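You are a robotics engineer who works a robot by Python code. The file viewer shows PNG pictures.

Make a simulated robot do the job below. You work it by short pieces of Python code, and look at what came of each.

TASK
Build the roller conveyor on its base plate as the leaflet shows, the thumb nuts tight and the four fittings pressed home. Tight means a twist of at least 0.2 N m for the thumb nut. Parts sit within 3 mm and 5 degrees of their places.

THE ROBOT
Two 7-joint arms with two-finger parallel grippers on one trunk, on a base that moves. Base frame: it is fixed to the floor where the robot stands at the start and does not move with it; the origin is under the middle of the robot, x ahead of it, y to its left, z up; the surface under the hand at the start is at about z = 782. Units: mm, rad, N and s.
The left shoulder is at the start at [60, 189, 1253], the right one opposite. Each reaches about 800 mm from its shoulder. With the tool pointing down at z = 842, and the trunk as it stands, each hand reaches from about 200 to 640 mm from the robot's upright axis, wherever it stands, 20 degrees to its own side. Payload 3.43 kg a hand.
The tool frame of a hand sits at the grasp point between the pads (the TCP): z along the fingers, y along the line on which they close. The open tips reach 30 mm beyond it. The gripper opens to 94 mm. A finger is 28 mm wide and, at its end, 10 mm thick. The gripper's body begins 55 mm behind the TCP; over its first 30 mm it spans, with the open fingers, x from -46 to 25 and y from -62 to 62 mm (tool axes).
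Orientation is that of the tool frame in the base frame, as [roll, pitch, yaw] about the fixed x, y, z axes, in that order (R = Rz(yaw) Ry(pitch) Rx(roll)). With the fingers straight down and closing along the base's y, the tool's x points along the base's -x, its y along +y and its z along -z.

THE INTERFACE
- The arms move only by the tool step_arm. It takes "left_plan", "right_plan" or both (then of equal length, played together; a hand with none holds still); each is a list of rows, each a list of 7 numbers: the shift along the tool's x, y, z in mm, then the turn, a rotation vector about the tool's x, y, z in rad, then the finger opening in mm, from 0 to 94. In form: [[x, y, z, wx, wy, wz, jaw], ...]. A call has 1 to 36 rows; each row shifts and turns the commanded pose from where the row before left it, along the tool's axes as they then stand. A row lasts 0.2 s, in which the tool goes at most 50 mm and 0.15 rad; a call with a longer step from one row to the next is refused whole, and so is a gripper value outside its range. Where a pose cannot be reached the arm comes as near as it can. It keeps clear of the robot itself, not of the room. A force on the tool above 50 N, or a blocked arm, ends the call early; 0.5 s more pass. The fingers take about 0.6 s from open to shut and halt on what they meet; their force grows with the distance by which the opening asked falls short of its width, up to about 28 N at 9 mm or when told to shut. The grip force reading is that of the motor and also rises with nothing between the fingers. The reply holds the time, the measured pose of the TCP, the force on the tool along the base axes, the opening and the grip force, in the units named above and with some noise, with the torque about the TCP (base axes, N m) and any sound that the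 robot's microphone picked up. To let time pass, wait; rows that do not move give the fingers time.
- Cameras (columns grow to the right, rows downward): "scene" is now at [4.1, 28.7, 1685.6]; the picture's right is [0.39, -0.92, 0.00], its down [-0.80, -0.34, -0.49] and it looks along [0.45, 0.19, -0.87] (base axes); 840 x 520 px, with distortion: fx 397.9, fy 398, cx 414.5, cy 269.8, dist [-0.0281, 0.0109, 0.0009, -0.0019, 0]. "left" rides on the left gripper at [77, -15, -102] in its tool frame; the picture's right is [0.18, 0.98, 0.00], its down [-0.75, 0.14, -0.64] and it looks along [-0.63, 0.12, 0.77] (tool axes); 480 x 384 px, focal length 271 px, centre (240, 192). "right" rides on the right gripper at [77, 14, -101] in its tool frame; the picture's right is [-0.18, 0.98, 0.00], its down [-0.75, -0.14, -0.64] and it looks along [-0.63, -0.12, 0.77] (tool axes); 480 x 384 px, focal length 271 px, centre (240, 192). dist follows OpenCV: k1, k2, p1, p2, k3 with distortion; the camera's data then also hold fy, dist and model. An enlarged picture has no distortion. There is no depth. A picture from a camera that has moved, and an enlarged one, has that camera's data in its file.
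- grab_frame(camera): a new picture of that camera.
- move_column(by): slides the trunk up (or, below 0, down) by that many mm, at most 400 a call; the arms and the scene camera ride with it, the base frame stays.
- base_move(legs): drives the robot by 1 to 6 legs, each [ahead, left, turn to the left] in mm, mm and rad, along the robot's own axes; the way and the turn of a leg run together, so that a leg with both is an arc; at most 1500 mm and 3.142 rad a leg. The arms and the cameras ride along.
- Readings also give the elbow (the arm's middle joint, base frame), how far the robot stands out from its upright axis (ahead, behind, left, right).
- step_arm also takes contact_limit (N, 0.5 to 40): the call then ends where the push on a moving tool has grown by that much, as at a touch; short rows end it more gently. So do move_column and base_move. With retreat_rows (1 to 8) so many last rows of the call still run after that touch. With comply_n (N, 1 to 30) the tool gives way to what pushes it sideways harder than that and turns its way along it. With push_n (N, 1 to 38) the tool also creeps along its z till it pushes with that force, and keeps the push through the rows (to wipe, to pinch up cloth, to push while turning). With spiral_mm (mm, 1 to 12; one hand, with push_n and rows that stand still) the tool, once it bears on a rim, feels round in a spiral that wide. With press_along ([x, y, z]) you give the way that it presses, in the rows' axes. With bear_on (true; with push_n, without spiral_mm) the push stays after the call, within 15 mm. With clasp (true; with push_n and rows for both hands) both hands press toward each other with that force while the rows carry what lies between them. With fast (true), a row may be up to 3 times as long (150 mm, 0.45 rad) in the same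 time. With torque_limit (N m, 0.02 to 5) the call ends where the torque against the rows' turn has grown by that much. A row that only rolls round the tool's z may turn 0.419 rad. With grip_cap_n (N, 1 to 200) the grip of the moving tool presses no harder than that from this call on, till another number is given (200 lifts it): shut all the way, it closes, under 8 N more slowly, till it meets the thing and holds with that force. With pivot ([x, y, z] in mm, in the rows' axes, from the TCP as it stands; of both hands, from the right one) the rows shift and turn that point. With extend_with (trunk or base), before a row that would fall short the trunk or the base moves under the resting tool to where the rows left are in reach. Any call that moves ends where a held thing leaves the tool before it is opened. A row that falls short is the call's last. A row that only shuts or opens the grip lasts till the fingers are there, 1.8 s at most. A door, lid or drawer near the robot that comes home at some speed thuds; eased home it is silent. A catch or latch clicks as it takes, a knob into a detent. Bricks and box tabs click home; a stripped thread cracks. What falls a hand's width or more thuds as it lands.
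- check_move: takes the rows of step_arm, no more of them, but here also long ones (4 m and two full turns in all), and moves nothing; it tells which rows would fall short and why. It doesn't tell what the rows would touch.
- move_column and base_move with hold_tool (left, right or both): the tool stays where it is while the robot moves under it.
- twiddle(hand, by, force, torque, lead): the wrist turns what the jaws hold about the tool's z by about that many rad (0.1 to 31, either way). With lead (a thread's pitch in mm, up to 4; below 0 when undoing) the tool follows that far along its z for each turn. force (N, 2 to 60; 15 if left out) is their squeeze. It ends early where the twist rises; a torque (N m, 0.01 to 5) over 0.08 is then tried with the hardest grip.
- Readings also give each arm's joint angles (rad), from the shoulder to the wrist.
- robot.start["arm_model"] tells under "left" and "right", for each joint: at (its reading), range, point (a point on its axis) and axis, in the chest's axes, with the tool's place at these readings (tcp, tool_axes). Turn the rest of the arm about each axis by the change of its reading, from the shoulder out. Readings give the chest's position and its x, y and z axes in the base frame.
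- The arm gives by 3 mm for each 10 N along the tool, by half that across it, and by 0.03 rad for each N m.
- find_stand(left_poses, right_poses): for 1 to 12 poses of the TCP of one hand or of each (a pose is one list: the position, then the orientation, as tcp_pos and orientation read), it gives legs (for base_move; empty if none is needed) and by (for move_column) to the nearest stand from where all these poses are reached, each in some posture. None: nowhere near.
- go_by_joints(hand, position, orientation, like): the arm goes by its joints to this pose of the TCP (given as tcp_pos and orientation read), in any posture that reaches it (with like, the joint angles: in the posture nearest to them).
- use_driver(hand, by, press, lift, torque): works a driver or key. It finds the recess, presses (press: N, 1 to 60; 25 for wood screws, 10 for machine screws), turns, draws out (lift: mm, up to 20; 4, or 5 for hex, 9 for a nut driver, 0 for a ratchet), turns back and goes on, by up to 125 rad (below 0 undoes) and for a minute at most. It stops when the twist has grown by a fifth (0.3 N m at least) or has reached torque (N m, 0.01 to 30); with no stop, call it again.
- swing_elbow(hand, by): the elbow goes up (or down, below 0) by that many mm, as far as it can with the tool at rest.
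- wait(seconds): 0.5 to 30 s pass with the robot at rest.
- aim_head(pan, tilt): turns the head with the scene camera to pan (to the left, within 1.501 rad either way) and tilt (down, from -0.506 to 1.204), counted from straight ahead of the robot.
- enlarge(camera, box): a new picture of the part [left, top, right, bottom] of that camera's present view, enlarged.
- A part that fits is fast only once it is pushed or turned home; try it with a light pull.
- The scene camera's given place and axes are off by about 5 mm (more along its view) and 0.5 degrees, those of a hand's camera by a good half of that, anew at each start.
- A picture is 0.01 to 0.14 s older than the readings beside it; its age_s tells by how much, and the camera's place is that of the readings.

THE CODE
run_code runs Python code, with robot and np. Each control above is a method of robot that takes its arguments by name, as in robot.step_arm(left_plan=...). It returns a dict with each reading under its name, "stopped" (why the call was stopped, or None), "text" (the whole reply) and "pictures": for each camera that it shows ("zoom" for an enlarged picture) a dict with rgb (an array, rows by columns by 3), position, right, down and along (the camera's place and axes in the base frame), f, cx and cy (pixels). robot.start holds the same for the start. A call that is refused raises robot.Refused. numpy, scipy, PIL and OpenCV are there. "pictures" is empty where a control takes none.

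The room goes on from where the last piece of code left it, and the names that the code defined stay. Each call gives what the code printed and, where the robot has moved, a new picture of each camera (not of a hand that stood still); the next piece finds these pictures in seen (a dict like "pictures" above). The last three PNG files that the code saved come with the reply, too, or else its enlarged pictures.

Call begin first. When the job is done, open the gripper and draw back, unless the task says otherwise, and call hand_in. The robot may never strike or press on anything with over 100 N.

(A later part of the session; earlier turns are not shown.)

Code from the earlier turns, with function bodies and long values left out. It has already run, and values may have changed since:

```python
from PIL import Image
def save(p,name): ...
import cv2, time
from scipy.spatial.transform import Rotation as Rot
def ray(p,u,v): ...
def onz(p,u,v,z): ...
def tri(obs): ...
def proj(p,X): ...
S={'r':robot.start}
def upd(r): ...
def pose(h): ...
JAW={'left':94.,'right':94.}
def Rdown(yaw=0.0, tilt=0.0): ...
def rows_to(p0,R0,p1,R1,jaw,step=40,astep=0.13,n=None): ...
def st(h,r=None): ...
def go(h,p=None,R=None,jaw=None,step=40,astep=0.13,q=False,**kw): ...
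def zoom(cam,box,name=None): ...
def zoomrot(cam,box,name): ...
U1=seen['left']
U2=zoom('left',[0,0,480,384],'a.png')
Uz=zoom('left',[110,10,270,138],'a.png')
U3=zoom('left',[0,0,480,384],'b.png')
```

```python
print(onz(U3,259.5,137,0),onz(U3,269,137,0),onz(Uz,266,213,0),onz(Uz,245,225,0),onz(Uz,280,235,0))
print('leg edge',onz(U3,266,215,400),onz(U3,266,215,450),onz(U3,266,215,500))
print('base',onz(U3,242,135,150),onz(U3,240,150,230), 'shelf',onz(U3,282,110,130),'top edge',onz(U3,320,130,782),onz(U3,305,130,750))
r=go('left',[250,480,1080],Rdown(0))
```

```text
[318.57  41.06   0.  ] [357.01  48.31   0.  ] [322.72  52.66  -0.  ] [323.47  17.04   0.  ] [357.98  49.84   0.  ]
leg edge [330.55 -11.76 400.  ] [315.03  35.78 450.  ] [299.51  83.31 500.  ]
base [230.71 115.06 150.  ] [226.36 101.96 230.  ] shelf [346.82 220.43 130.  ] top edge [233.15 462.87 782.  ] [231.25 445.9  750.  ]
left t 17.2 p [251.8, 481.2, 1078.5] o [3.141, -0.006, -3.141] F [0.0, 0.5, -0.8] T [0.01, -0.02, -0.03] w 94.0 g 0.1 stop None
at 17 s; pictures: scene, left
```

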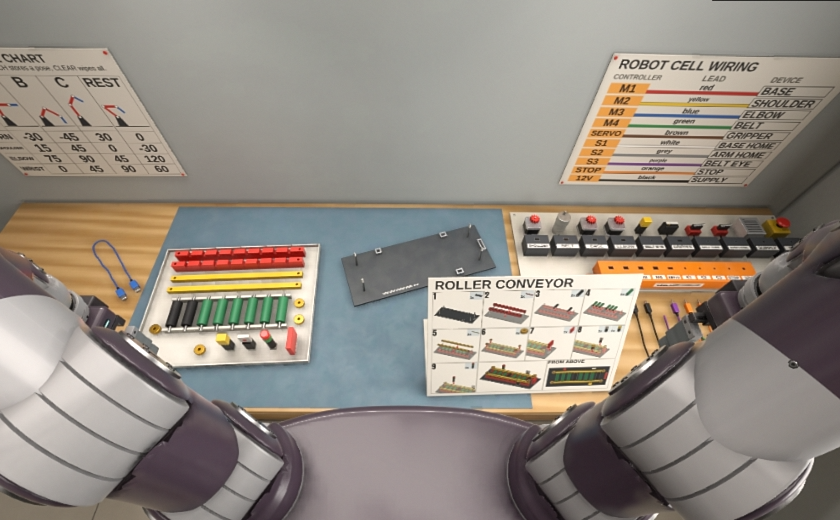

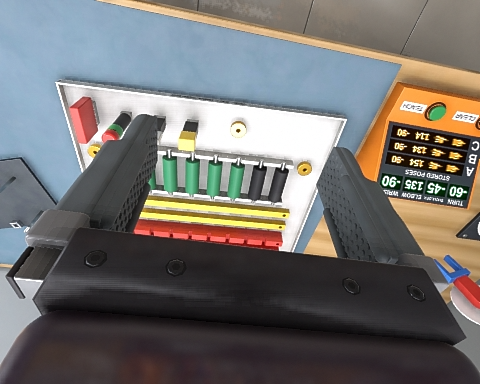

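```python
def drive(x,y,th=0.,**kw):
    X,Y,H=S['r']['robot x, y, heading']
    d=np.array([x-X,y-Y]);c,s=np.cos(H),np.sin(H)
    r=upd(robot.base_move(legs=[[float(c*d[0]+s*d[1]),float(-s*d[0]+c*d[1]),float(th-H)]],**kw))
    print('base',r['robot x, y, heading'],r['stopped'],'chest',r['chest position'],'t',r['t']);return r
def column(z,**kw):
    r=upd(robot.move_column(by=float(z-S['r']['chest position'][2]),**kw));print('chest',r['chest position'],r['stopped']);return r
go('right',[150,-480,1200])
r=drive(65,0); print(r['text'])
def chk(h,p,R):
    p0,R0=pose(h); rv=Rot.from_matrix(R0.T@R).as_rotvec()
    return robot.check_move(**{h+'_plan':[[float(a) for a in list(R0.T@(np.array(p)-p0))+list(rv)+[JAW[h]]]]})
print(chk('left',[638,477,830],Rdown(1.57))['text'])
print(chk('left',[638,477,830],Rdown(-1.57))['text'])
print(chk('left',[655,3,850],Rdown(1.57+0.3))['text'])
print(chk('left',[655,3,850],Rdown(-1.57+0.3))['text'])
```

```text
right t 18.3 p [150.8, -478.9, 1199.9] o [-3.141, 0.005, -3.141] F [0.0, -0.6, -0.4] T [0.02, 0.0, -0.02] w 94.2 g 0.1 stop None
base [62.7, -3.0, -0.005] None chest [65.8, -0.3, 1252.1] t 19.9
t: 19.9
left_tcp_pos: [317.3, 480.7, 1079.0]
left_orientation: [-3.139, -0.005, 3.134]
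left_force: [-0.4, 0.1, -0.5]
left_torque: [0.01, 0.04, 0.0]
left_gripper_width: 94.0
left_grasp_force: 0.1
left_joint angles: [0.988, 0.188, 0.641, 1.723, -0.005, 0.592, -0.988]
left_elbow: [221.3, 327.7, 1488.5]
right_tcp_pos: [213.1, -478.8, 1200.8]
right_orientation: [-3.138, -0.001, 3.136]
right_force: [0.5, 0.2, -0.1]
right_torque: [0.0, 0.01, 0.02]
right_gripper_width: 94.2
right_grasp_force: 0.1
right_joint angles: [1.269, 0.052, 0.166, 2.072, -0.002, 0.85, -1.267]
right_elbow: [147.2, -262.2, 1557.5]
trunk travel left (down, up): [-824.0, 166.0]
robot x, y, heading: [62.7, -3.0, -0.005]
stands out: [305.0, 244.0, 543.0, 540.0]
chest position: [65.8, -0.3, 1252.1]
chest axes: [[1.0, -0.0046, -0.0004], [0.0046, 1.0, -0.0002], [0.0004, 0.0002, 1.0]]
head pan, tilt: [0.002, 0.998]
left hand would fall short: row 1 (row 1: joint 6 at its end (1 is at the shoulder); short by 46.0 mm and 0.175 rad; no clear posture reaches the last pose from here; it does with the base 100.0 mm ahead and 0.0 to the left; it does with the tool turned by [0.367, -0.367, 0.0] rad about the base axes; with extend_with the robot looks for a place from which the rows are in reach)
left hand would fall short: row 1 (row 1: joint 6 at its end (1 is at the shoulder); short by 46.0 mm and 0.175 rad; no clear posture reaches the last pose from here; it does with the base 100.0 mm ahead and 0.0 to the left; it does with the tool turned by [0.367, -0.367, 0.0] rad about the base axes; with extend_with the robot looks for a place from which the rows are in reach)
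left hand would fall short: row 1 (row 1: joint 6 at its end (1 is at the shoulder); short by 9.0 mm and 0.035 rad; the last pose is in reach with the trunk moved by -50.0 mm; with extend_with the robot looks for a place from which the rows are in reach)
left hand would fall short: row 1 (row 1: joint 6 at its end (1 is at the shoulder); short by 9.0 mm and 0.017 rad; the last pose is in reach with the trunk moved by -50.0 mm; with extend_with the robot looks for a place from which the rows are in reach)
at 20 s; pictures: scene, right, left
```

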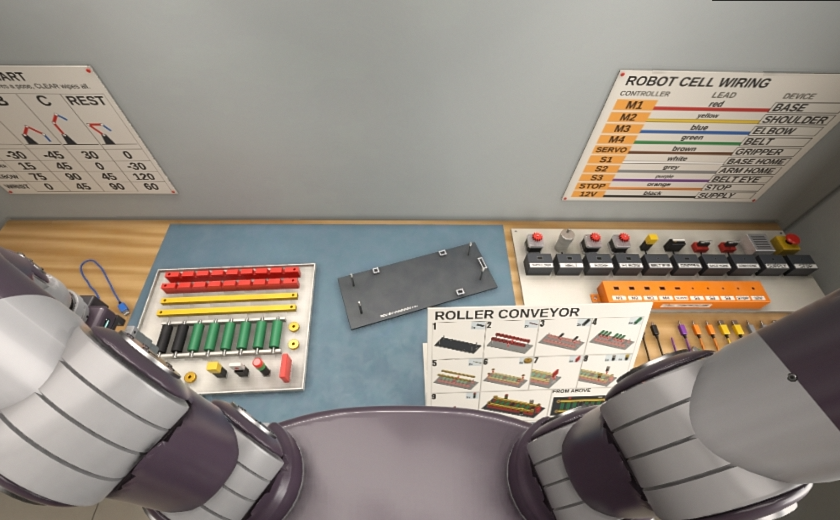

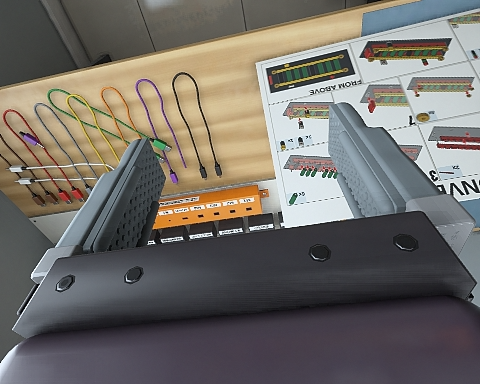

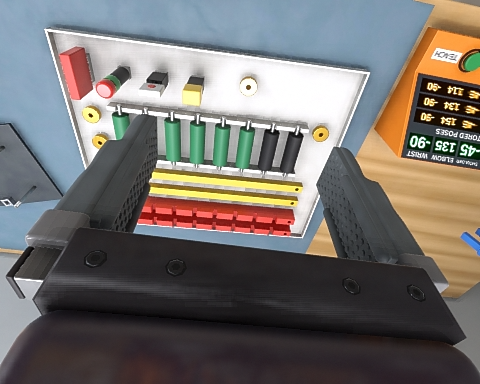

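```python
go('left',[330,450,1100],Rdown(0))
drive(68,190)
column(1200)
go('left',[470,470,980],Rdown(0))
print(S['r']['text'])
```

```text
left t 20.8 p [329.1, 448.5, 1100.5] o [-3.141, -0.004, -3.14] F [0.0, 0.3, 0.6] T [-0.04, 0.01, -0.01] w 94.0 g 0.1 stop None
base [69.9, 195.6, 0.002] None chest [68.5, 194.7, 1251.8] t 23.0
chest [68.3, 193.4, 1202.7] None
left t 26.0 p [470.3, 471.8, 980.5] o [3.138, 0.0, -3.139] F [-0.1, 0.4, -0.4] T [0.0, -0.01, 0.03] w 94.0 g 0.1 stop None
t: 26.0
left_tcp_pos: [470.3, 471.8, 980.5]
left_orientation: [3.138, 0.0, -3.139]
left_force: [-0.1, 0.4, -0.4]
left_torque: [0.0, -0.01, 0.03]
left_gripper_width: 94.0
left_grasp_force: 0.1
left_joint angles: [0.251, 0.305, 0.693, 1.67, -0.005, 0.471, -0.246]
left_elbow: [321.7, 433.6, 1407.6]
right_tcp_pos: [220.5, -283.6, 1149.5]
right_orientation: [-3.139, -0.001, -3.138]
right_force: [0.2, 0.0, -0.3]
right_torque: [0.01, 0.05, 0.01]
right_gripper_width: 94.2
right_grasp_force: 0.0
right_joint angles: [1.269, 0.054, 0.171, 2.073, -0.002, 0.841, -1.267]
right_elbow: [152.1, -69.3, 1508.8]
left joints allow a turn about the tool's z of: [2.618, -3.142]
trunk travel left (down, up): [-773.0, 217.0]
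robot x, y, heading: [69.9, 195.4, 0.002]
stands out: [453.0, 246.0, 339.0, 540.0]
chest position: [68.7, 193.1, 1202.7]
chest axes: [[1.0, 0.0031, -0.0005], [-0.0031, 1.0, 0.0002], [0.0005, -0.0002, 1.0]]
head pan, tilt: [0.002, 0.998]
at 26 s; pictures: scene, right, left
```

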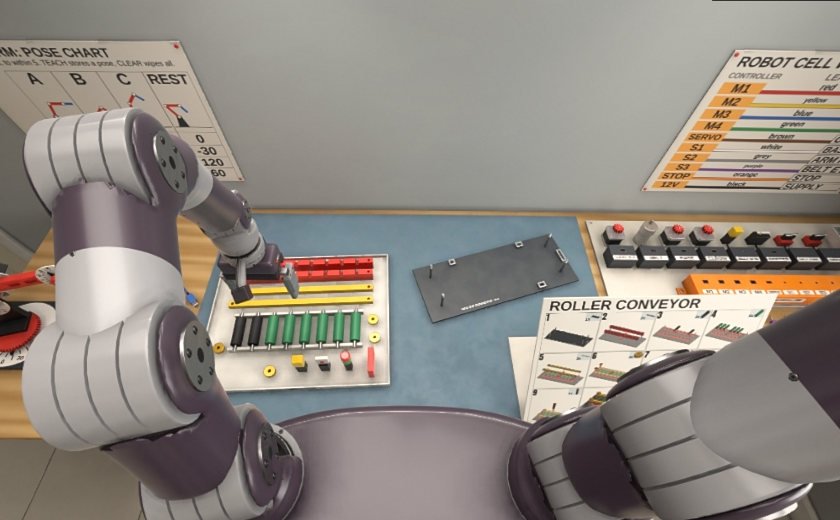

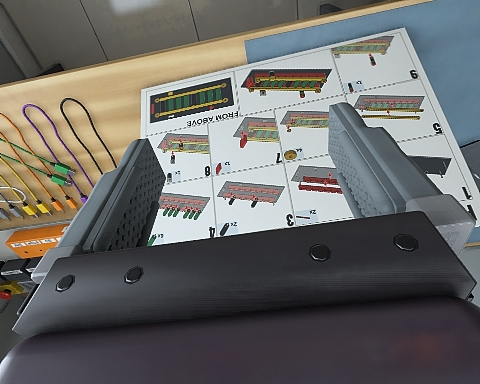

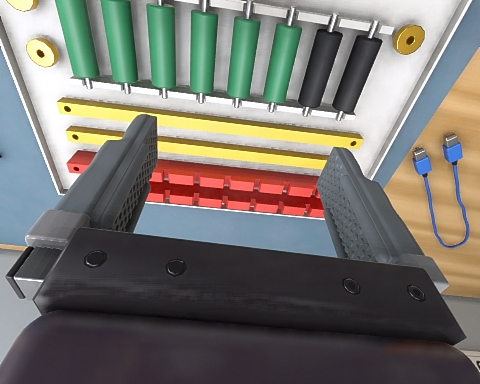

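```python
CAL={'left':np.zeros(7),'right':np.zeros(7),'scene':np.zeros(7)}
def cor(p,cam,c=None):
    c=CAL[cam] if c is None else c
    Rc=np.stack([p['right'],p['down'],p['along']],1).astype(float)
    U,_,Vt=np.linalg.svd(Rc);Rc=U@Vt
    R2=Rc@Rot.from_rotvec(c[3:6]).as_matrix()
    q=dict(p);q['position']=np.array(p['position'])+Rc@c[:3];q['right'],q['down'],q['along']=R2.T
    q['f']=p['f']*(1+c[6])
    if 'fy' in p: q['fy']=p['fy']*(1+c[6])
    return q
HM={}
m=np.zeros((384,480),np.uint8)
cv2.fillPoly(m,[np.array([(0,245),(28,212),(60,203),(103,140),(140,112),(159,114),(159,178),(138,232),(330,255),(316,180),(334,146),(352,148),(385,187),(422,255),(450,262),(480,340),(480,384),(0,384)])],1)
HM['left']=cv2.dilate(m,np.ones((15,15),np.uint8))
m=np.zeros((384,480),np.uint8)
cv2.fillPoly(m,[np.array([(0,300),(30,270),(55,240),(110,172),(134,138),(150,138),(166,180),(148,246),(355,217),(327,165),(329,102),(347,101),(385,127),(445,193),(480,205),(480,384),(0,384)])],1)
HM['right']=cv2.dilate(m,np.ones((15,15),np.uint8))
def frame(cam): return robot.grab_frame(camera=cam)['pictures'][cam]
def zat(cam,X,w=80,full=None,check=True):
    full=full or frame(cam)
    W,H=(840,520) if cam=='scene' else (480,384)
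    u,v=proj(cor(full,cam),np.array(X,float)); h=w*H/W
    if (np.array(X)-full['position'])@full['along']<10: return None
    if not(6<u<W-6 and 6<v<H-6): return None
    if check and cam!='scene' and HM[cam][int(v),int(u)]: return None
    l=int(np.clip(round(u-w/2),0,W-w));t=int(np.clip(round(v-h/2),0,H-int(round(h))))
    return zoom(cam,[l,t,l+w,t+int(round(h))])
PT=dict(r1a=(630.8,640.9,810),r1b=(645,313.2,810),r2a=(596.4,639.2,810),r2b=(611,311.5,810),y1a=(560.4,635.4,797),y1b=(574.4,309.6,797),y2a=(526.5,633.4,797),y2b=(541,307.8,797),n1=(415.9,639.3,795),n2=(362.9,511.5,795),n3=(488.4,294.2,795),n4=(442.7,287.7,795))
PT={k:np.array(v,float) for k,v in PT.items()}
VIEWS=[]
def collect(h,pts=None):
    upd(robot.wait(seconds=0.6))
    full=frame(h);z={}
    for k,X in (pts or PT).items():
        p=zat(h,X,full=full)
        if p is not None: z[k]=p
    VIEWS.append((h,full,z,pose(h)));print(len(VIEWS)-1,list(z))
collect('left')
for p,yaw in [([490,310,930],0),([500,350,950],-0.8),([520,360,940],-1.57),([540,300,930],-2.3),([520,560,940],0.0),([520,560,940],0.8),([520,560,940],1.57),([520,300,940],1.57),([520,330,930],2.6)]:
    go('left',p,Rdown(yaw),q=True) if abs(yaw)<9 else None
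    collect('left')
    if yaw==-2.3: go('left',[520,450,960],Rdown(-1.0),q=True)
```

```text
0 ['y1b', 'y2a', 'y2b', 'n1', 'n3']
1 ['r1a', 'r1b', 'r2b', 'y1b', 'y2b', 'n3', 'n4']
2 ['r1b', 'r2b', 'y1b', 'y2b', 'n3', 'n4']
3 ['r2b', 'y1b', 'y2b', 'n3']
4 ['r2b', 'y1b', 'y2b', 'n3']
5 ['r1a', 'r2a', 'y1a', 'y2a']
6 ['r1a', 'r2a', 'y1a', 'y2a', 'n1']
7 ['y1a', 'y2a', 'n2']
8 ['r1b', 'r2b', 'y1b', 'y2b', 'n3', 'n4']
9 ['y2b', 'n3', 'n4']
at 52 s; pictures: scene, left, 122_zoom.png, 123_zoom.png, 124_zoom.png
```

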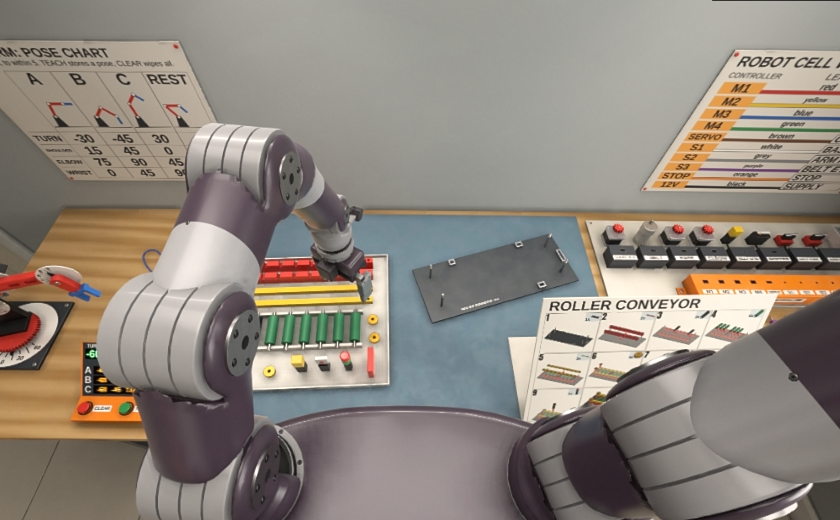

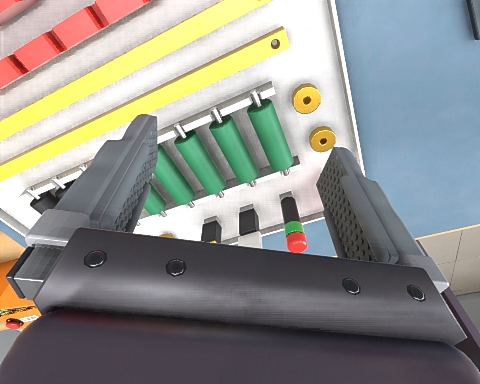

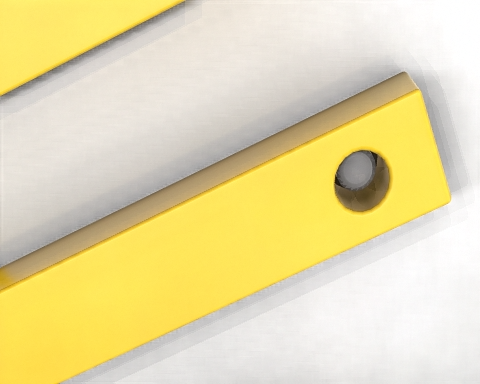

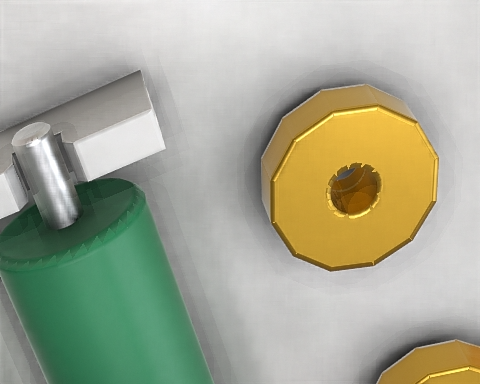

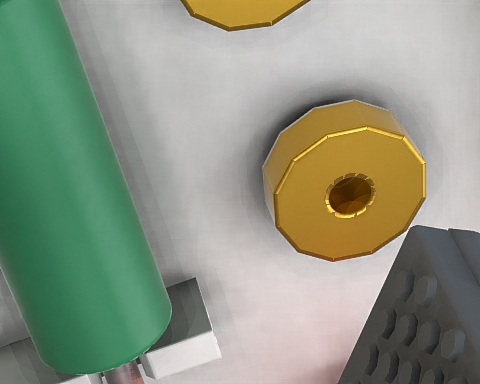

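```python
from scipy import ndimage, optimize
def rect(p,c,z,half=25,res=0.125,yaw=0.,halfy=None):
    # top view: picture up = +x(yawed), picture right = -y(yawed)
    halfy=halfy or half
    a=np.arange(half,-half-1e-6,-res);b=np.arange(halfy,-halfy-1e-6,-res)
    A,B=np.meshgrid(a,b,indexing='ij');cs,sn=np.cos(yaw),np.sin(yaw)
    X=np.stack([c[0]+cs*A-sn*B,c[1]+sn*A+cs*B,np.full(A.shape,float(z))],-1)
    uv=proj(p,X.reshape(-1,3)).reshape(A.shape+(2,)).astype(np.float32)-PIXOFF
    img=cv2.remap(np.asarray(p['rgb']).astype(np.uint8),uv[...,0],uv[...,1],cv2.INTER_LINEAR,borderMode=cv2.BORDER_CONSTANT)
    def back(col,row):
        aa=half-row*res;bb=halfy-col*res
        return np.array([c[0]+cs*aa-sn*bb,c[1]+sn*aa+cs*bb,z])
    return img,back
PIXOFF=np.float32(0.5)
def findcirc(img,rmin,rmax,res,maxoff=None,sign=0):
    g=cv2.GaussianBlur(img.astype(np.float32),(0,0),1.2)
    valid=cv2.erode((img.max(2)>0).astype(np.uint8),np.ones((9,9),np.uint8))
    gx=cv2.Sobel(g,cv2.CV_32F,1,0)/8;gy=cv2.Sobel(g,cv2.CV_32F,0,1)/8
    mag=gx**2+gy**2;k=mag.argmax(2)[...,None]
    gx=np.take_along_axis(gx,k,2)[...,0]*valid;gy=np.take_along_axis(gy,k,2)[...,0]*valid
    mg=np.hypot(gx,gy)+1e-6;w=mg/(mg+4)
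    if sign==0: c2=w*(gx*gx-gy*gy)/mg**2;s2=w*2*gx*gy/mg**2;n=2
    else: c2=sign*w*gx/mg;s2=sign*w*gy/mg;n=1
    best=(-1,)
    for r in np.arange(rmin/res,rmax/res,1.0):
        R=int(r+4);yy,xx=np.mgrid[-R:R+1,-R:R+1];rr=np.hypot(xx,yy);th=np.arctan2(yy,xx)
        ring=np.exp(-(rr-r)**2/2/0.8**2);ring/=ring.sum()
        sc=cv2.filter2D(c2,-1,(ring*np.cos(n*th)).astype(np.float32))+cv2.filter2D(s2,-1,(ring*np.sin(n*th)).astype(np.float32))
        if maxoff:
            H,W=sc.shape;Y,X=np.mgrid[:H,:W];sc=sc*(np.hypot(X-W/2,Y-H/2)<maxoff/res)
        i,j=np.unravel_index(sc.argmax(),sc.shape)
        if sc[i,j]>best[0]: best=(float(sc[i,j]),j,i,r)
    s,j,i,r=best
    # refine on the edge
    th=np.linspace(0,2*np.pi,72,endpoint=False);t=np.arange(-3,3.01,0.25)
    for it in range(2):
        xs=j+np.outer(np.cos(th),r+t);ys=i+np.outer(np.sin(th),r+t)
        v=ndimage.map_coordinates(gx,[ys,xs],order=1)*np.cos(th)[:,None]+ndimage.map_coordinates(gy,[ys,xs],order=1)*np.sin(th)[:,None]
        v=np.abs(v) if sign==0 else np.maximum(sign*v,0)
        d=t[v.argmax(1)];wt=v.max(1);wt=wt/(wt+4)
        A=np.stack([np.cos(th),np.sin(th),np.ones(72)],1)
        x=optimize.least_squares(lambda x:(A@x-d)*wt,np.zeros(3),loss='soft_l1',f_scale=0.4).x
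        j+=x[0];i+=x[1];r+=x[2]
    return s,j,i,r
def sheet(imgs,name,cols=8,size=160):
    rows=(len(imgs)+cols-1)//cols;o=np.zeros((rows*size,cols*size,3),np.uint8)
    for n,im in enumerate(imgs): o[n//cols*size:(n//cols+1)*size,n%cols*size:(n%cols+1)*size]=cv2.resize(im,(size,size),interpolation=cv2.INTER_AREA)
    Image.fromarray(o).save(name)
def detect_all(views,pts,half=28,rr=(2.6,4.8),maxoff=None):
    obs=[];ims=[]
    for vi,(h,full,z,_) in views:
        for k,p in z.items():
            q=cor(p,h);img,back=rect(q,pts[k],pts[k][2],half)
            s,j,i,r=findcirc(img,*rr,0.125,maxoff)
            X=back(j,i);uv=proj(q,X)
            obs.append((vi,k,h,p,uv,s,r*0.125,X))
            im=img.copy();cv2.circle(im,(int(j),int(i)),int(r),(0,255,255),1);cv2.putText(im,f'{len(obs)-1} {k} {s:.2f}',(4,int(half*1.4)),0,half/22,(0,255,0),2);ims.append(im)
    return obs,ims
OBS,ims=detect_all(list(enumerate(VIEWS)),PT)
sheet(ims,'a.png')
for n,o in enumerate(OBS): print(n,o[0],o[1],round(o[5],2),round(o[6],2),o[7])
```

```text
0 0 y1b 0.88 3.59 [578.59 299.38 797.  ]
1 0 y2a 0.85 3.6 [526.56 621.91 797.  ]
2 0 y2b 0.87 3.59 [544.52 297.53 797.  ]
3 0 n1 0.61 3.87 [415.37 626.04 795.  ]
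4 0 n3 0.78 3.62 [491.89 282.62 795.  ]
5 1 r1a 0.86 3.5 [635.06 634.51 810.  ]
6 1 r1b 0.88 3.5 [653.14 302.11 810.  ]
7 1 r2b 0.88 3.5 [618.23 300.17 810.  ]
8 1 y1b 0.86 3.63 [580.8  298.17 797.  ]
9 1 y2b 0.85 3.63 [546.47 296.27 797.  ]
10 1 n3 0.71 4.0 [493.52 282.09 795.  ]
11 1 n4 0.71 3.67 [447.58 274.96 795.  ]
12 2 r1b 0.88 3.49 [652.24 298.23 810.  ]
13 2 r2b 0.88 3.5 [617.39 296.28 810.  ]
14 2 y1b 0.86 3.64 [580.54 295.69 797.  ]
15 2 y2b 0.87 3.62 [546.21 293.8  797.  ]
16 2 n3 0.73 3.96 [493.14 279.22 795.  ]
17 2 n4 0.78 3.73 [446.86 272.11 795.  ]
18 3 r2b 0.88 3.52 [615.77 291.91 810.  ]
19 3 y1b 0.86 3.67 [579.72 292.13 797.  ]
20 3 y2b 0.86 3.66 [545.31 290.26 797.  ]
21 3 n3 0.78 3.76 [491.71 275.38 795.  ]
22 4 r2b 0.86 3.54 [610.44 292.94 810.  ]
23 4 y1b 0.84 3.68 [575.58 292.04 797.  ]
24 4 y2b 0.86 3.66 [541.24 290.15 797.  ]
25 4 n3 0.73 3.8 [487.53 275.37 795.  ]
26 5 r1a 0.88 3.5 [632.33 628.28 810.  ]
27 5 r2a 0.88 3.51 [597.51 626.29 810.  ]
28 5 y1a 0.84 3.64 [560.94 623.1  797.  ]
29 5 y2a 0.84 3.64 [526.65 621.13 797.  ]
30 6 r1a 0.86 3.53 [631.   631.09 810.  ]
31 6 r2a 0.87 3.53 [596.02 629.2  810.  ]
32 6 y1a 0.83 3.66 [559.79 625.3  797.  ]
33 6 y2a 0.83 3.67 [525.35 623.45 797.  ]
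34 6 n1 0.55 3.87 [412.6  627.81 795.  ]
35 7 y1a 0.83 3.65 [556.05 623.18 797.  ]
36 7 y2a 0.83 3.64 [521.78 621.38 797.  ]
37 7 n2 0.72 3.45 [356.56 498.79 795.  ]
38 8 r1b 0.87 3.51 [642.37 304.73 810.  ]
39 8 r2b 0.86 3.51 [607.71 302.85 810.  ]
40 8 y1b 0.83 3.66 [572.42 299.9  797.  ]
41 8 y2b 0.86 3.62 [538.25 298.04 797.  ]
42 8 n3 0.68 3.92 [484.95 284.1  795.  ]
43 8 n4 0.65 3.82 [438.78 277.14 795.  ]
44 9 y2b 0.86 3.63 [536.77 292.34 797.  ]
45 9 n3 0.69 3.86 [482.74 277.8  795.  ]
46 9 n4 0.74 3.56 [435.79 270.97 795.  ]
at 52 s; pictures: a.png
```

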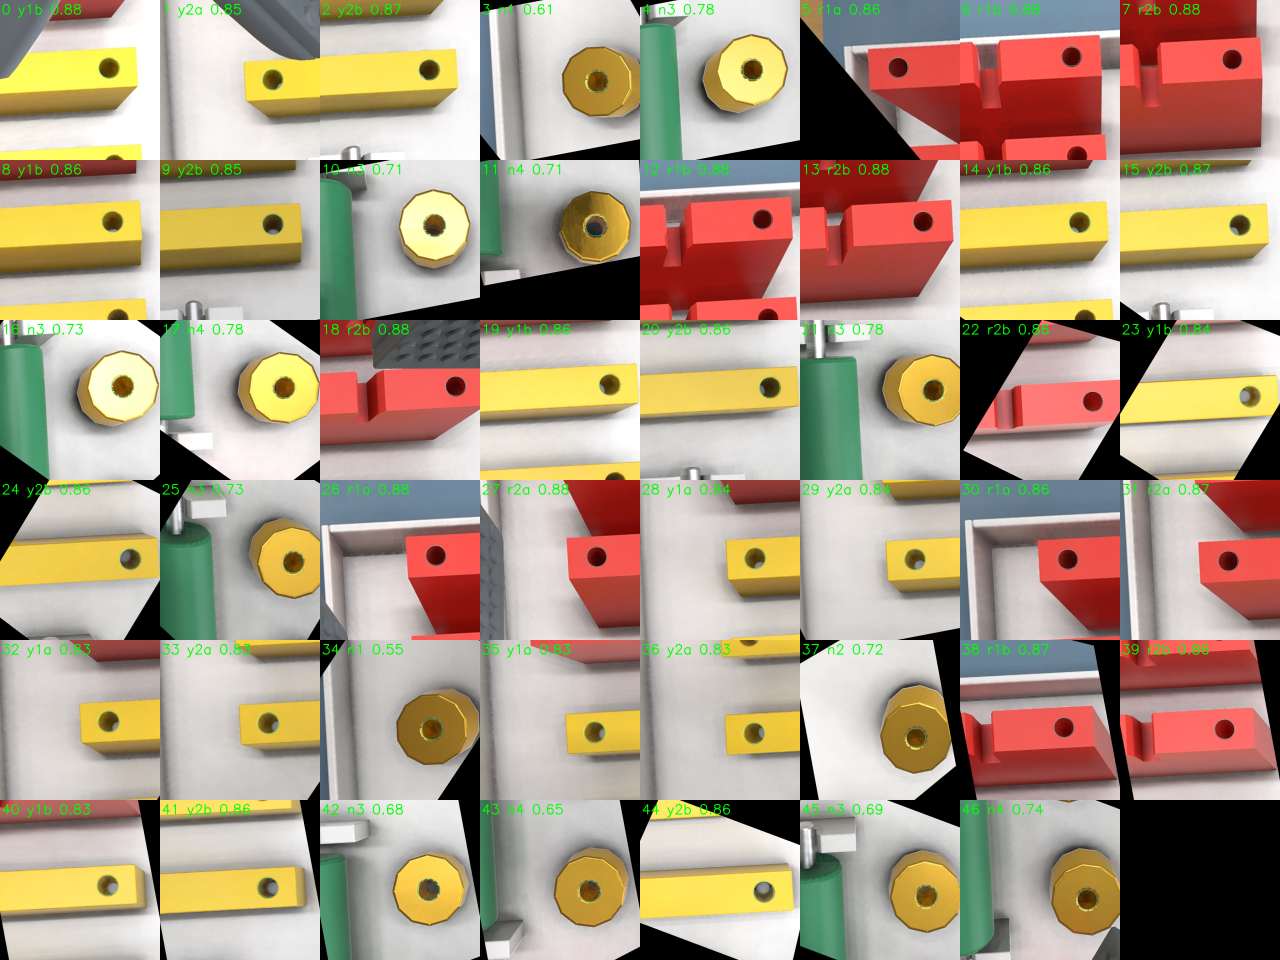

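```python
def bundle(obs,pts,cams=('left',),fixf=False,show=True):
    ks=sorted({o[1] for o in obs})
    x0=np.concatenate([CAL[c] for c in cams]+[pts[k] for k in ks]);nc=7*len(cams)
    def res(x):
        C={**CAL,**{c:x[7*i:7*i+7] for i,c in enumerate(cams)}};out=[]
        for o in obs:
            X=x[nc+3*ks.index(o[1]):][:3];q=cor(o[3],o[2],C[o[2]])
            out.append((proj(q,X)-o[4])/q['f']*np.linalg.norm(X-q['position']))
        pri=[x[7*i:7*i+7]/np.array([3,3,3,.005,.005,.005,1e-5 if fixf else .003])*0.25 for i in range(len(cams))]
        return np.concatenate(out+pri)
    s=optimize.least_squares(res,x0,loss='soft_l1',f_scale=0.5,x_scale='jac')
    e=s.fun[:2*len(obs)].reshape(-1,2)
    if show: print('rms mm',np.sqrt((e**2).mean()),'max',np.abs(e).max())
    return {c:s.x[7*i:7*i+7] for i,c in enumerate(cams)},{k:s.x[nc+3*i:nc+3*i+3] for i,k in enumerate(ks)},e
C,Pn,e=bundle(OBS,PT); print(C['left'][:3],C['left'][3:]*1000)
CAL.update(C);PT.update(Pn)
def Rtilt(yaw,rx,ry): return Rot.from_rotvec([rx,ry,0]).as_matrix()@Rdown(yaw)
n0=len(VIEWS)
for p,yaw,rx,ry in [([520,330,940],1.57,0.4,0),([520,290,930],0.3,0,-0.4),([500,300,930],0,0.4,0),([500,300,930],-1.57,-0.4,0),([500,620,930],-0.2,0,-0.35),([440,560,930],0.3,0.3,0),([400,560,950],0.0,0,0),([380,420,950],0.0,0,0)]:
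    go('left',p,Rtilt(yaw,rx,ry),q=True);collect('left')
O2,ims=detect_all(list(enumerate(VIEWS)),PT,half=14,maxoff=6)
sheet(ims,'a.png',cols=12,size=100)
OBS=[o for o in O2 if o[5]>0.5]
C,Pn,e=bundle(OBS,PT); print(C['left'][:3],C['left'][3:]*1000)
for k in Pn: print(k,Pn[k])
for v in range(len(VIEWS)): print(v,np.array([e[i] for i,o in enumerate(OBS) if o[0]==v]).ravel())
```

```text
rms mm 0.5575249492127831 max 1.8408641299262243
[-0.49  1.98 -8.17] [ 2.85 -5.26 -5.2   5.27]
10 ['r2a', 'y1a', 'y2a', 'n1', 'n2']
11 ['r1a', 'r1b', 'r2a', 'r2b', 'y1b', 'y2b']
12 ['r1b', 'r2a', 'r2b', 'y1a', 'y1b', 'y2a', 'y2b', 'n3']
13 ['r1b', 'r2b', 'y1b', 'y2b', 'n3', 'n4']
14 ['r1a', 'r2a', 'y1a', 'y2a']
15 ['r2a', 'y1a', 'y2a', 'n1', 'n2']
16 ['r2a', 'y1a', 'y2a', 'n1']
17 ['n1', 'n4']
rms mm 0.7416059277437406 max 2.0527343096986086
[-1.76 -1.62 -4.98] [ 0.95 -1.07 -1.68  9.11]
n1 [413.13 621.98 798.66]
n2 [411.1  490.49 868.91]
n3 [488.71 280.24 798.78]
n4 [442.95 273.25 799.02]
r1a [627.93 624.52 814.51]
r1b [643.82 300.3  816.09]
r2a [592.64 622.16 815.67]
r2b [609.95 298.37 816.04]
y1a [558.3  620.06 799.79]
y1b [575.81 296.43 799.72]
y2a [524.07 618.2  799.6 ]
y2b [541.7  294.39 799.7 ]
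0 [-1.52  0.57 -0.14  1.17 -1.66  0.3  -0.01  1.4  -1.53  0.14]
1 [-0.12  0.18  1.03 -0.44  1.   -0.4   1.05 -0.66  0.96 -0.8   0.95 -1.    1.23 -1.4 ]
2 [-0.02  0.31  0.05  0.33  0.03  0.14 -0.11  0.13 -0.26  0.14 -0.14  0.26]
3 [-0.44 -0.37 -0.46 -0.44 -0.54 -0.34 -0.5  -0.35]
4 [ 0.32  0.18  0.38 -0.06  0.43  0.03  0.22 -0.13]
5 [-0.13  1.14 -0.08  0.99 -0.03  1.03  0.06  0.91]
6 [-0.   -0.73  0.43 -0.75  0.52 -0.7   0.62 -0.84  0.08 -0.38]
7 [ 0.19  0.6   0.38  0.52  0.   -0.  ]
8 [-1.09 -0.14 -1.16 -0.24 -0.98 -0.38 -0.73 -0.51 -0.39 -0.43 -0.08 -0.44]
9 [-1.43 -0.18 -1.51 -0.33 -1.23 -0.77]
10 [-0.03 -0.66  0.22 -0.32  0.46 -0.36  0.34 -0.31]
11 [ 0.62 -0.42  1.98 -0.12  1.99  0.39  1.92  0.    2.05 -0.05  2.01 -0.02]
12 [ 0.07  0.17 -0.59  1.34  0.11  0.29 -0.18  1.25  0.18  0.21 -0.21  0.97  0.12  0.26  0.3   0.51]
13 [-0.44  0.1  -0.38  0.12 -0.53 -0.05 -0.76  0.1  -0.72  0.05 -1.01  0.28]
14 [ 0.26  0.26 -0.2   0.53 -0.35  0.73 -0.33  0.65]
15 [-0.12 -1.19 -0.06 -1.24  0.1  -1.56  0.3  -1.53]
16 [ 0.98 -0.03  1.06 -0.03  1.22 -0.34  1.5   0.07]
17 [-0.23  1.75  0.    0.79]
at 75 s; pictures: scene, left, a.png
```

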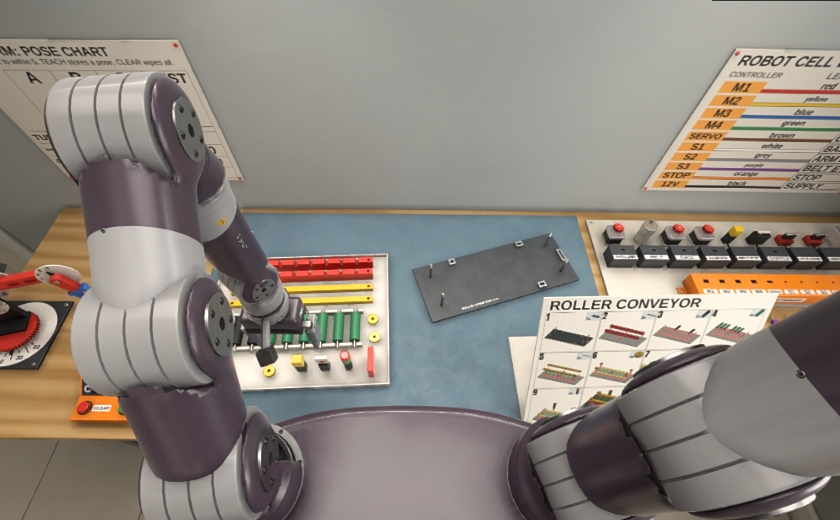

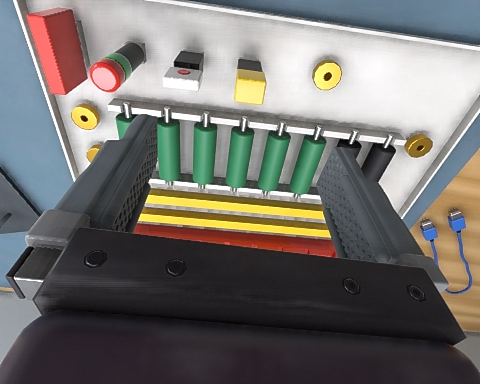

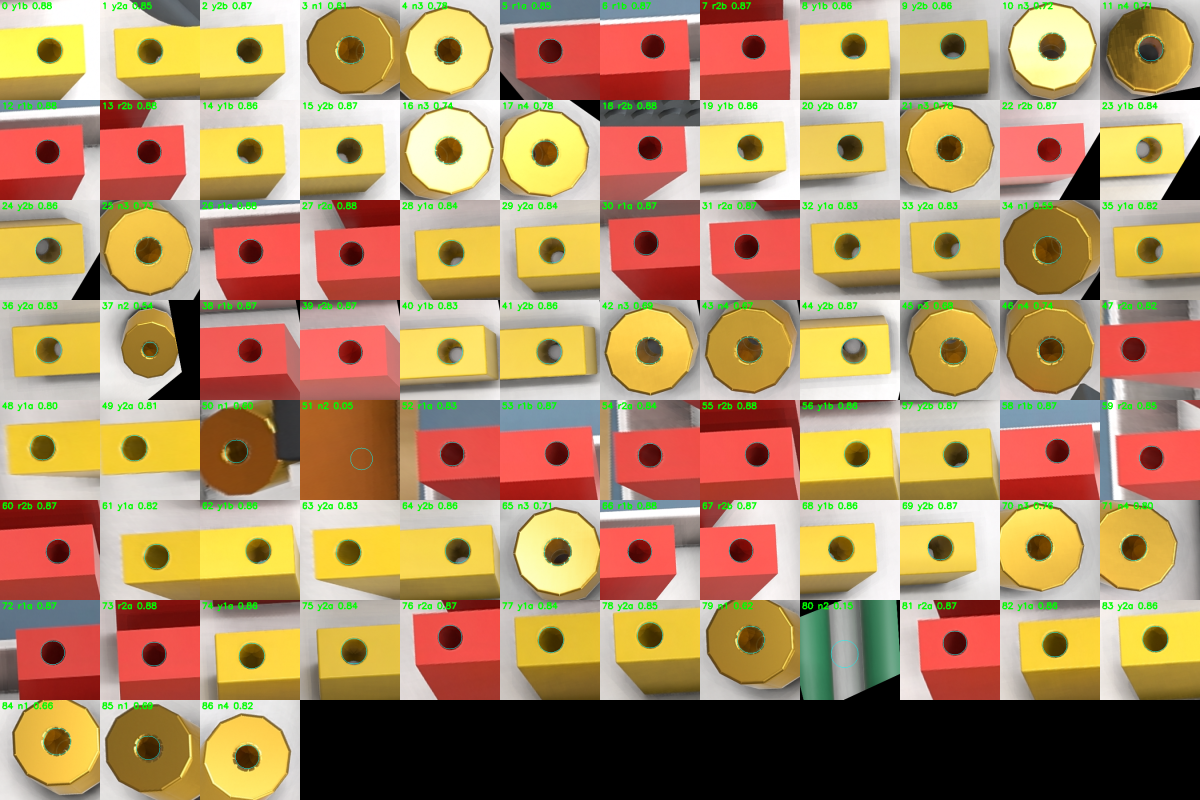

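```python
for h,full,z,(p,R) in VIEWS[:18:3]:
    print(R.T@(full['position']-p),(R.T@full['along'])*100,(R.T@full['right'])*100)
PT['n2']=np.array([358.,496,799])
O2,ims=detect_all(list(enumerate(VIEWS)),PT,half=14,maxoff=6)
OBS=[o for o in O2 if o[5]>0.5]
def corv(p,cam,c,d):
    q=cor(p,cam,c);Rd=Rot.from_rotvec(d[3:]).as_matrix()
    q['position']=q['position']+d[:3]
    for k in('right','down','along'): q[k]=Rd@q[k]
    return q
def bundle2(obs,pts,cams=('left',),fixf=True,sp=0.7,sr=0.003,so=0.12,fixcam=False):
    ks=sorted({o[1] for o in obs});vs=sorted({o[0] for o in obs})
    nc=7*len(cams);npn=nc+3*len(ks)
    x0=np.concatenate([CAL[c] for c in cams]+[pts[k] for k in ks]+[np.zeros(6*len(vs))])
    from scipy.sparse import lil_matrix
    def res(x):
        C={**CAL,**{c:x[7*i:7*i+7] for i,c in enumerate(cams)}};out=[]
        for o in obs:
            X=x[nc+3*ks.index(o[1]):][:3];q=corv(o[3],o[2],C[o[2]],x[npn+6*vs.index(o[0]):][:6])
            out.append((proj(q,X)-o[4])/q['f']*np.linalg.norm(X-q['position'])/(so*(2.5 if o[1][0]=='n' or o[2]=='scene' else 1)))
        if fixcam: pri=[(x[7*i:7*i+7]-CAL[c])/np.array([.01,.01,.01,1e-5,1e-5,1e-5,1e-5]) for i,c in enumerate(cams)]
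        else: pri=[x[7*i:7*i+7]/np.array([2,2,2,.004,.004,.004,1e-5 if fixf else .01])/(2 if c=='scene' else 1) for i,c in enumerate(cams)]
        pri.append((x[npn:].reshape(-1,6)/np.array([sp]*3+[sr]*3)).ravel())
        return np.concatenate(out+pri)
    J=lil_matrix((2*len(obs)+nc+6*len(vs),len(x0)))
    for i,o in enumerate(obs):
        if o[2] in cams: a=7*cams.index(o[2]);J[2*i:2*i+2,a:a+7]=1
        a=nc+3*ks.index(o[1]);J[2*i:2*i+2,a:a+3]=1;a=npn+6*vs.index(o[0]);J[2*i:2*i+2,a:a+6]=1
    for i in range(nc): J[2*len(obs)+i,i]=1
    for i in range(6*len(vs)): J[2*len(obs)+nc+i,npn+i]=1
    from scipy.optimize._numdiff import approx_derivative,group_columns
    g=group_columns(J)
    jac=lambda x:approx_derivative(res,x,sparsity=(J,g),abs_step=1e-6).toarray()
    s=optimize.least_squares(res,x0,jac=jac,loss='soft_l1',f_scale=2,x_scale='jac',max_nfev=30)
    e=s.fun[:2*len(obs)].reshape(-1,2)*so;print('rms',np.sqrt((e**2).mean()),'max',np.abs(e).max(),'cost',s.cost)
    cov=np.sqrt(np.diag(np.linalg.pinv(s.jac.T@s.jac)));print('sd cam',cov[:3],cov[3:7]*1000)
    return {c:s.x[7*i:7*i+7] for i,c in enumerate(cams)},{k:s.x[nc+3*i:nc+3*i+3] for i,k in enumerate(ks)},e,{v:s.x[npn+6*i:][:6] for i,v in enumerate(vs)}
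t=time.time()
for ff in (False,True):
    C,Pn,e,D=bundle2(OBS,PT,fixf=ff); print(C['left'][:3],C['left'][3:]*1000,time.time()-t)
    print([np.linalg.norm(Pn[k+'a']-Pn[k+'b']).round(2) for k in('r1','r2','y1','y2')])
for k in Pn: print(k,Pn[k])
for v in D: print(v,D[v][:3],D[v][3:]*1000)
CAL.update(C);PT.update(Pn)
```

```text
[  78.74  -13.84 -100.15] [-63.1   11.66  76.7 ] [18.35 98.3   0.15]
[  78.72  -14.54 -101.7 ] [-63.16  11.79  76.63] [18.22 98.32 -0.13]
[  77.63  -13.96 -102.54] [-63.1   11.68  76.69] [18.34 98.31  0.13]
[  76.96  -13.09 -103.22] [-63.35  11.6   76.5 ] [18.17 98.33  0.14]
[  78.41  -13.79 -101.51] [-62.98  11.84  76.77] [18.47 98.28 -0.01]
[  77.7   -13.77 -102.28] [-63.11  12.1   76.62] [18.5  98.27 -0.28]
rms 0.023285538902608996 max 0.0800705069120957 cost 16.215075064969486
sd cam [0.43 0.83 1.05] [1.84 1.77 1.63 2.5 ]
[-1.75 -1.22 -2.79] [ 2.12 -1.43  0.12  0.92] 7.1141557693481445
[np.float64(324.58), np.float64(324.58), np.float64(324.47), np.float64(324.42)]
rms 0.023405209697078953 max 0.07659055582396632 cost 16.2838673589375
sd cam [0.43 0.81 0.85] [1.83 1.75 1.63 0.01]
[-1.73 -1.16 -2.57] [ 2.21 -1.53  0.17  0.  ] 15.66260027885437
[np.float64(324.65), np.float64(324.64), np.float64(324.53), np.float64(324.47)]
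n1 [413.16 621.47 799.47]
n2 [ 99.17 520.85 431.7 ]
n3 [488.97 279.94 798.64]
n4 [443.32 273.14 798.94]
r1a [626.4  623.72 816.08]
r1b [644.3  299.56 815.63]
r2a [592.36 621.87 816.08]
r2b [610.18 297.72 815.71]
y1a [558.27 619.89 799.93]
y1b [576.03 295.85 799.55]
y2a [524.24 618.01 799.97]
y2b [541.96 294.02 799.57]
0 [-0.05 -0.38  1.15] [-0.47 -1.82 -1.05]
1 [-0.78  0.35  0.32] [ 0.54  1.13 -0.38]
2 [ 0.22 -0.28 -0.2 ] [-0.72 -0.53 -0.58]
3 [-0.07 -0.21 -0.44] [0.07 1.03 0.02]
4 [ 0.29 -0.19 -0.12] [-0.61 -1.44 -0.02]
5 [0.39 0.06 0.03] [ 0.32 -1.33 -0.89]
6 [-0.17  0.02 -0.58] [-1.26  0.96  1.81]
7 [-0.11  0.15  0.08] [0.89 0.22 0.81]
8 [ 0.6  -0.58  0.6 ] [-1.83 -1.77 -1.2 ]
9 [ 0.4   0.33 -0.4 ] [ 1.7  -3.25 -0.03]
10 [-0.16  0.38 -0.21] [-0.14  1.48  0.41]
11 [-0.46  0.63 -0.29] [1.21 1.75 0.22]
12 [ 0.33 -0.17 -0.08] [ 0.29  0.06 -1.8 ]
13 [-0.5   0.14  0.23] [-0.27  1.24  0.81]
14 [ 0.39 -0.35  0.05] [-1.72 -0.87  0.7 ]
15 [-0.78 -0.35 -0.04] [-1.48  1.05  1.22]
16 [-0.11  0.41 -0.02] [2.1  0.69 0.43]
17 [0.46 0.04 0.15] [ 0.48 -2.57 -0.6 ]
at 75 s; pictures: none, as the robot has not moved
```

```python
PT['n2']=np.array([358.,496,799])
for i in range(6):
    r=upd(robot.wait(seconds=0.5));f=frame('left');p,R=pose('left')
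    z=zat('left',PT['n2'],full=f);q=cor(z,'left');img,back=rect(q,PT['n2'],799,14);s,j,i_,rr=findcirc(img,2.6,4.8,0.125,8)
    print(p,r['left_orientation'],f['position'],f['along']*1000,r['left_joint angles'],back(j,i_),round(s,2))
print(robot.grab_frame(camera='left')['text'])
```

```text
[381.9 421.6 950.6] [3.141, 0.001, 3.14] [ 301.6  407.5 1050.6] [ 631.8  115.2 -766.6] [0.152, 0.579, 0.175, 2.388, 2.274, 0.002, -2.433] [360.25 495.73 799.  ] 0.71
[381.9 421.6 950.6] [3.141, 0.001, 3.14] [ 301.6  407.5 1050.6] [ 631.8  115.2 -766.6] [0.152, 0.579, 0.175, 2.388, 2.274, 0.002, -2.433] [360.24 495.74 799.  ] 0.7
[381.9 421.6 950.6] [3.141, 0.001, 3.14] [ 301.6  407.5 1050.6] [ 631.8  115.2 -766.6] [0.152, 0.579, 0.175, 2.388, 2.274, 0.002, -2.433] [360.26 495.75 799.  ] 0.71
[381.9 421.6 950.6] [3.141, 0.001, 3.14] [ 301.6  407.5 1050.6] [ 631.8  115.2 -766.6] [0.152, 0.579, 0.175, 2.388, 2.274, 0.002, -2.433] [360.26 495.74 799.  ] 0.7
[381.9 421.6 950.6] [3.141, 0.001, 3.14] [ 301.6  407.5 1050.6] [ 631.8  115.2 -766.6] [0.152, 0.579, 0.175, 2.388, 2.274, 0.002, -2.433] [360.25 495.73 799.  ] 0.7
[381.9 421.6 950.6] [3.141, 0.001, 3.14] [ 301.6  407.5 1050.6] [ 631.8  115.2 -766.6] [0.152, 0.579, 0.175, 2.388, 2.274, 0.002, -2.433] [360.26 495.76 799.  ] 0.71
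taken
at 78 s; pictures: scene, 202_zoom.png, 205_zoom.png, 208_zoom.png
```

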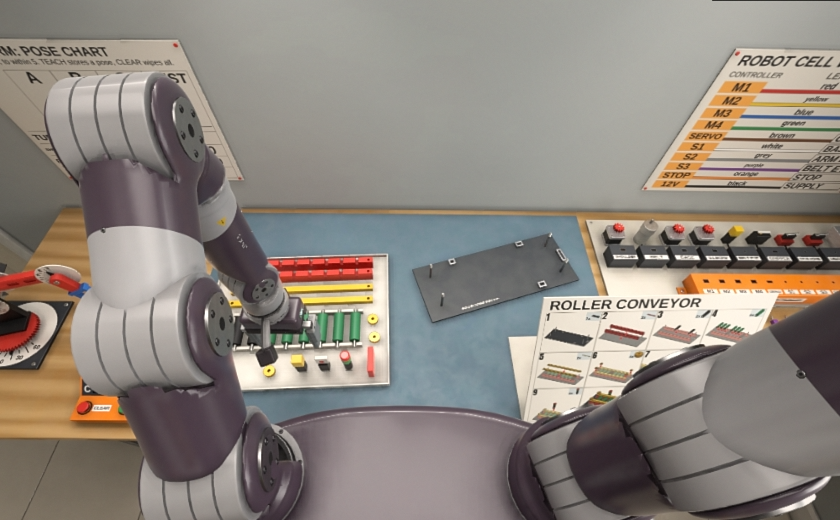

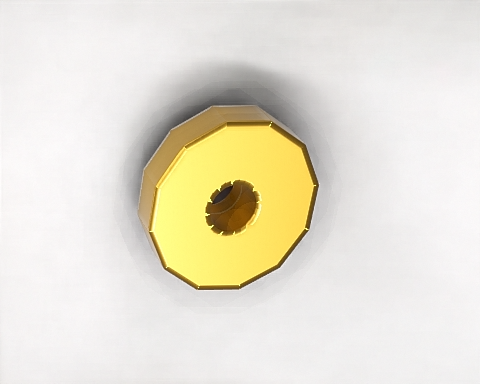

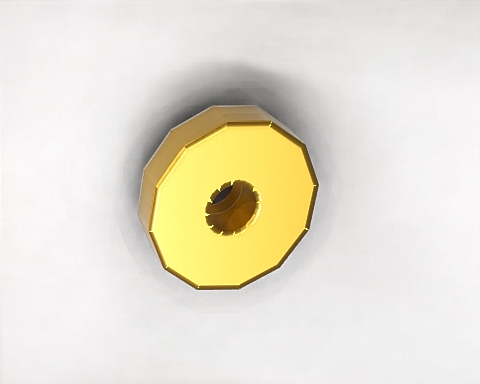

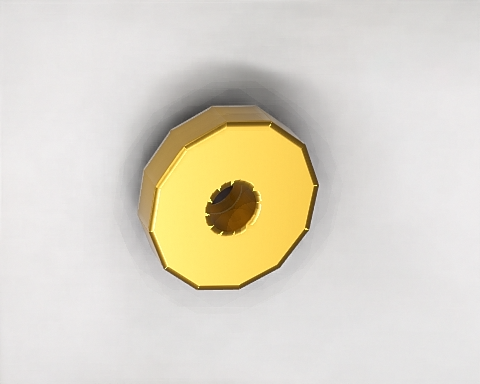

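```python
def camR(p):
    Rc=np.stack([p['right'],p['down'],p['along']],1).astype(float);U,_,Vt=np.linalg.svd(Rc);return U@Vt
T=np.array([R.T@(full['position']-p) for h,full,z,(p,R) in VIEWS]);RR=Rot.from_matrix([R.T@camR(full) for h,full,z,(p,R) in VIEWS])
Rm=RR.mean();print(T.mean(0),T.std(0))
for i,(h,full,z,(p,R)) in enumerate(VIEWS):
    print(i,p,R@(T[i]-T.mean(0)),1000*R@((RR[i]*Rm.inv()).as_rotvec()),'| D',D[i][:3],D[i][3:]*1000)
def viaTCP(pic,pr):
    p,R=pr;q=dict(pic);q['position']=p+R@T.mean(0);q['right'],q['down'],q['along']=(R@Rm.as_matrix()).T;return q
OB1=[o for o in OBS if o[1]!='n2']
OB2=[o[:3]+(viaTCP(o[3],VIEWS[o[0]][3]),)+o[4:] for o in OB1]
for ob in (OB1,OB2):
    C,Pn,e=bundle(ob,PT,fixf=True);print(C['left'][:3],C['left'][3:]*1000)
```

```text
[  77.85  -14.39 -101.73] [1.03 1.08 0.94]
0 [470.6 472.3 979.9] [-0.89  0.56 -1.58] [-1.49 -0.11 -0.17] | D [-0.05 -0.38  1.15] [-0.47 -1.82 -1.05]
1 [488.8 309.4 931.4] [ 0.22 -1.55 -0.6 ] [-1.72 -2.48  0.58] | D [-0.78  0.35  0.32] [ 0.54  1.13 -0.38]
2 [500.6 349.4 948.7] [-0.81  0.05  0.39] [-0.59 -0.86  2.08] | D [ 0.22 -0.28 -0.2 ] [-0.72 -0.53 -0.58]
3 [520.  360.4 942. ] [-0.15  0.86 -0.03] [-0.64 -1.45 -1.51] | D [-0.07 -0.21 -0.44] [0.07 1.03 0.02]
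4 [541.6 297.8 929.1] [-1.59  0.3   0.29] [ 0.97  0.51 -0.81] | D [ 0.29 -0.19 -0.12] [-0.61 -1.44 -0.02]
5 [519.9 558.3 939.2] [-1.39  0.92  0.54] [0.56 0.19 0.3 ] | D [0.39 0.06 0.03] [ 0.32 -1.33 -0.89]
6 [520.3 560.6 941.3] [-0.16  0.46  0.81] [-0.79 -0.94 -0.26] | D [-0.17  0.02 -0.58] [-1.26  0.96  1.81]
7 [518.9 559.4 938.8] [-0.21  0.76  0.98] [ 0.43  1.8  -2.81] | D [-0.11  0.15  0.08] [0.89 0.22 0.81]
8 [522.2 300.8 941.8] [-1.41  1.86  0.01] [-1.35  1.05 -1.56] | D [ 0.6  -0.58  0.6 ] [-1.83 -1.77 -1.2 ]
9 [518.4 330.7 929.5] [-1.43 -0.64  1.5 ] [ 2.24  2.21 -2.01] | D [ 0.4   0.33 -0.4 ] [ 1.7  -3.25 -0.03]
10 [521.7 328.9 940.6] [-1.19  0.46  0.89] [-0.48 -1.7   1.1 ] | D [-0.16  0.38 -0.21] [-0.14  1.48  0.41]
11 [517.9 291.2 931.5] [ 1.08 -1.4  -0.94] [ 0.26 -0.44  1.66] | D [-0.46  0.63 -0.29] [1.21 1.75 0.22]
12 [500.1 298.9 927.4] [-0.55  0.64  0.03] [-0.12  0.76  1.42] | D [ 0.33 -0.17 -0.08] [ 0.29  0.06 -1.8 ]
13 [502.1 300.3 931.8] [-2.1  -1.41 -0.94] [ 0.81 -0.65  1.22] | D [-0.5   0.14  0.23] [-0.27  1.24  0.81]
14 [500.  620.  931.1] [-1.34  1.13  0.81] [ 0.1   2.29 -0.39] | D [ 0.39 -0.35  0.05] [-1.72 -0.87  0.7 ]
15 [440.6 561.4 927.6] [-0.04  0.45  0.71] [3.06 0.07 1.4 ] | D [-0.78 -0.35 -0.04] [-1.48  1.05  1.22]
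16 [408.8 558.1 943.5] [ 1.11 -1.02 -0.23] [-0.3   1.83  1.83] | D [-0.11  0.41 -0.02] [2.1  0.69 0.43]
17 [381.9 421.7 950.6] [-2.32  0.23 -1.64] [-1.82  0.27 -1.41] | D [0.46 0.04 0.15] [ 0.48 -2.57 -0.6 ]
rms mm 0.7566794523827991 max 1.9881506936378877
[-1.4  -1.65 -2.7 ] [ 0.29 -2.3  -2.01  0.  ]
rms mm 0.6442422051749706 max 1.946284201060732
[-2.15 -2.   -1.54] [-0.18 -1.22 -1.02 -0.  ]
at 78 s; pictures: none, as the robot has not moved
```

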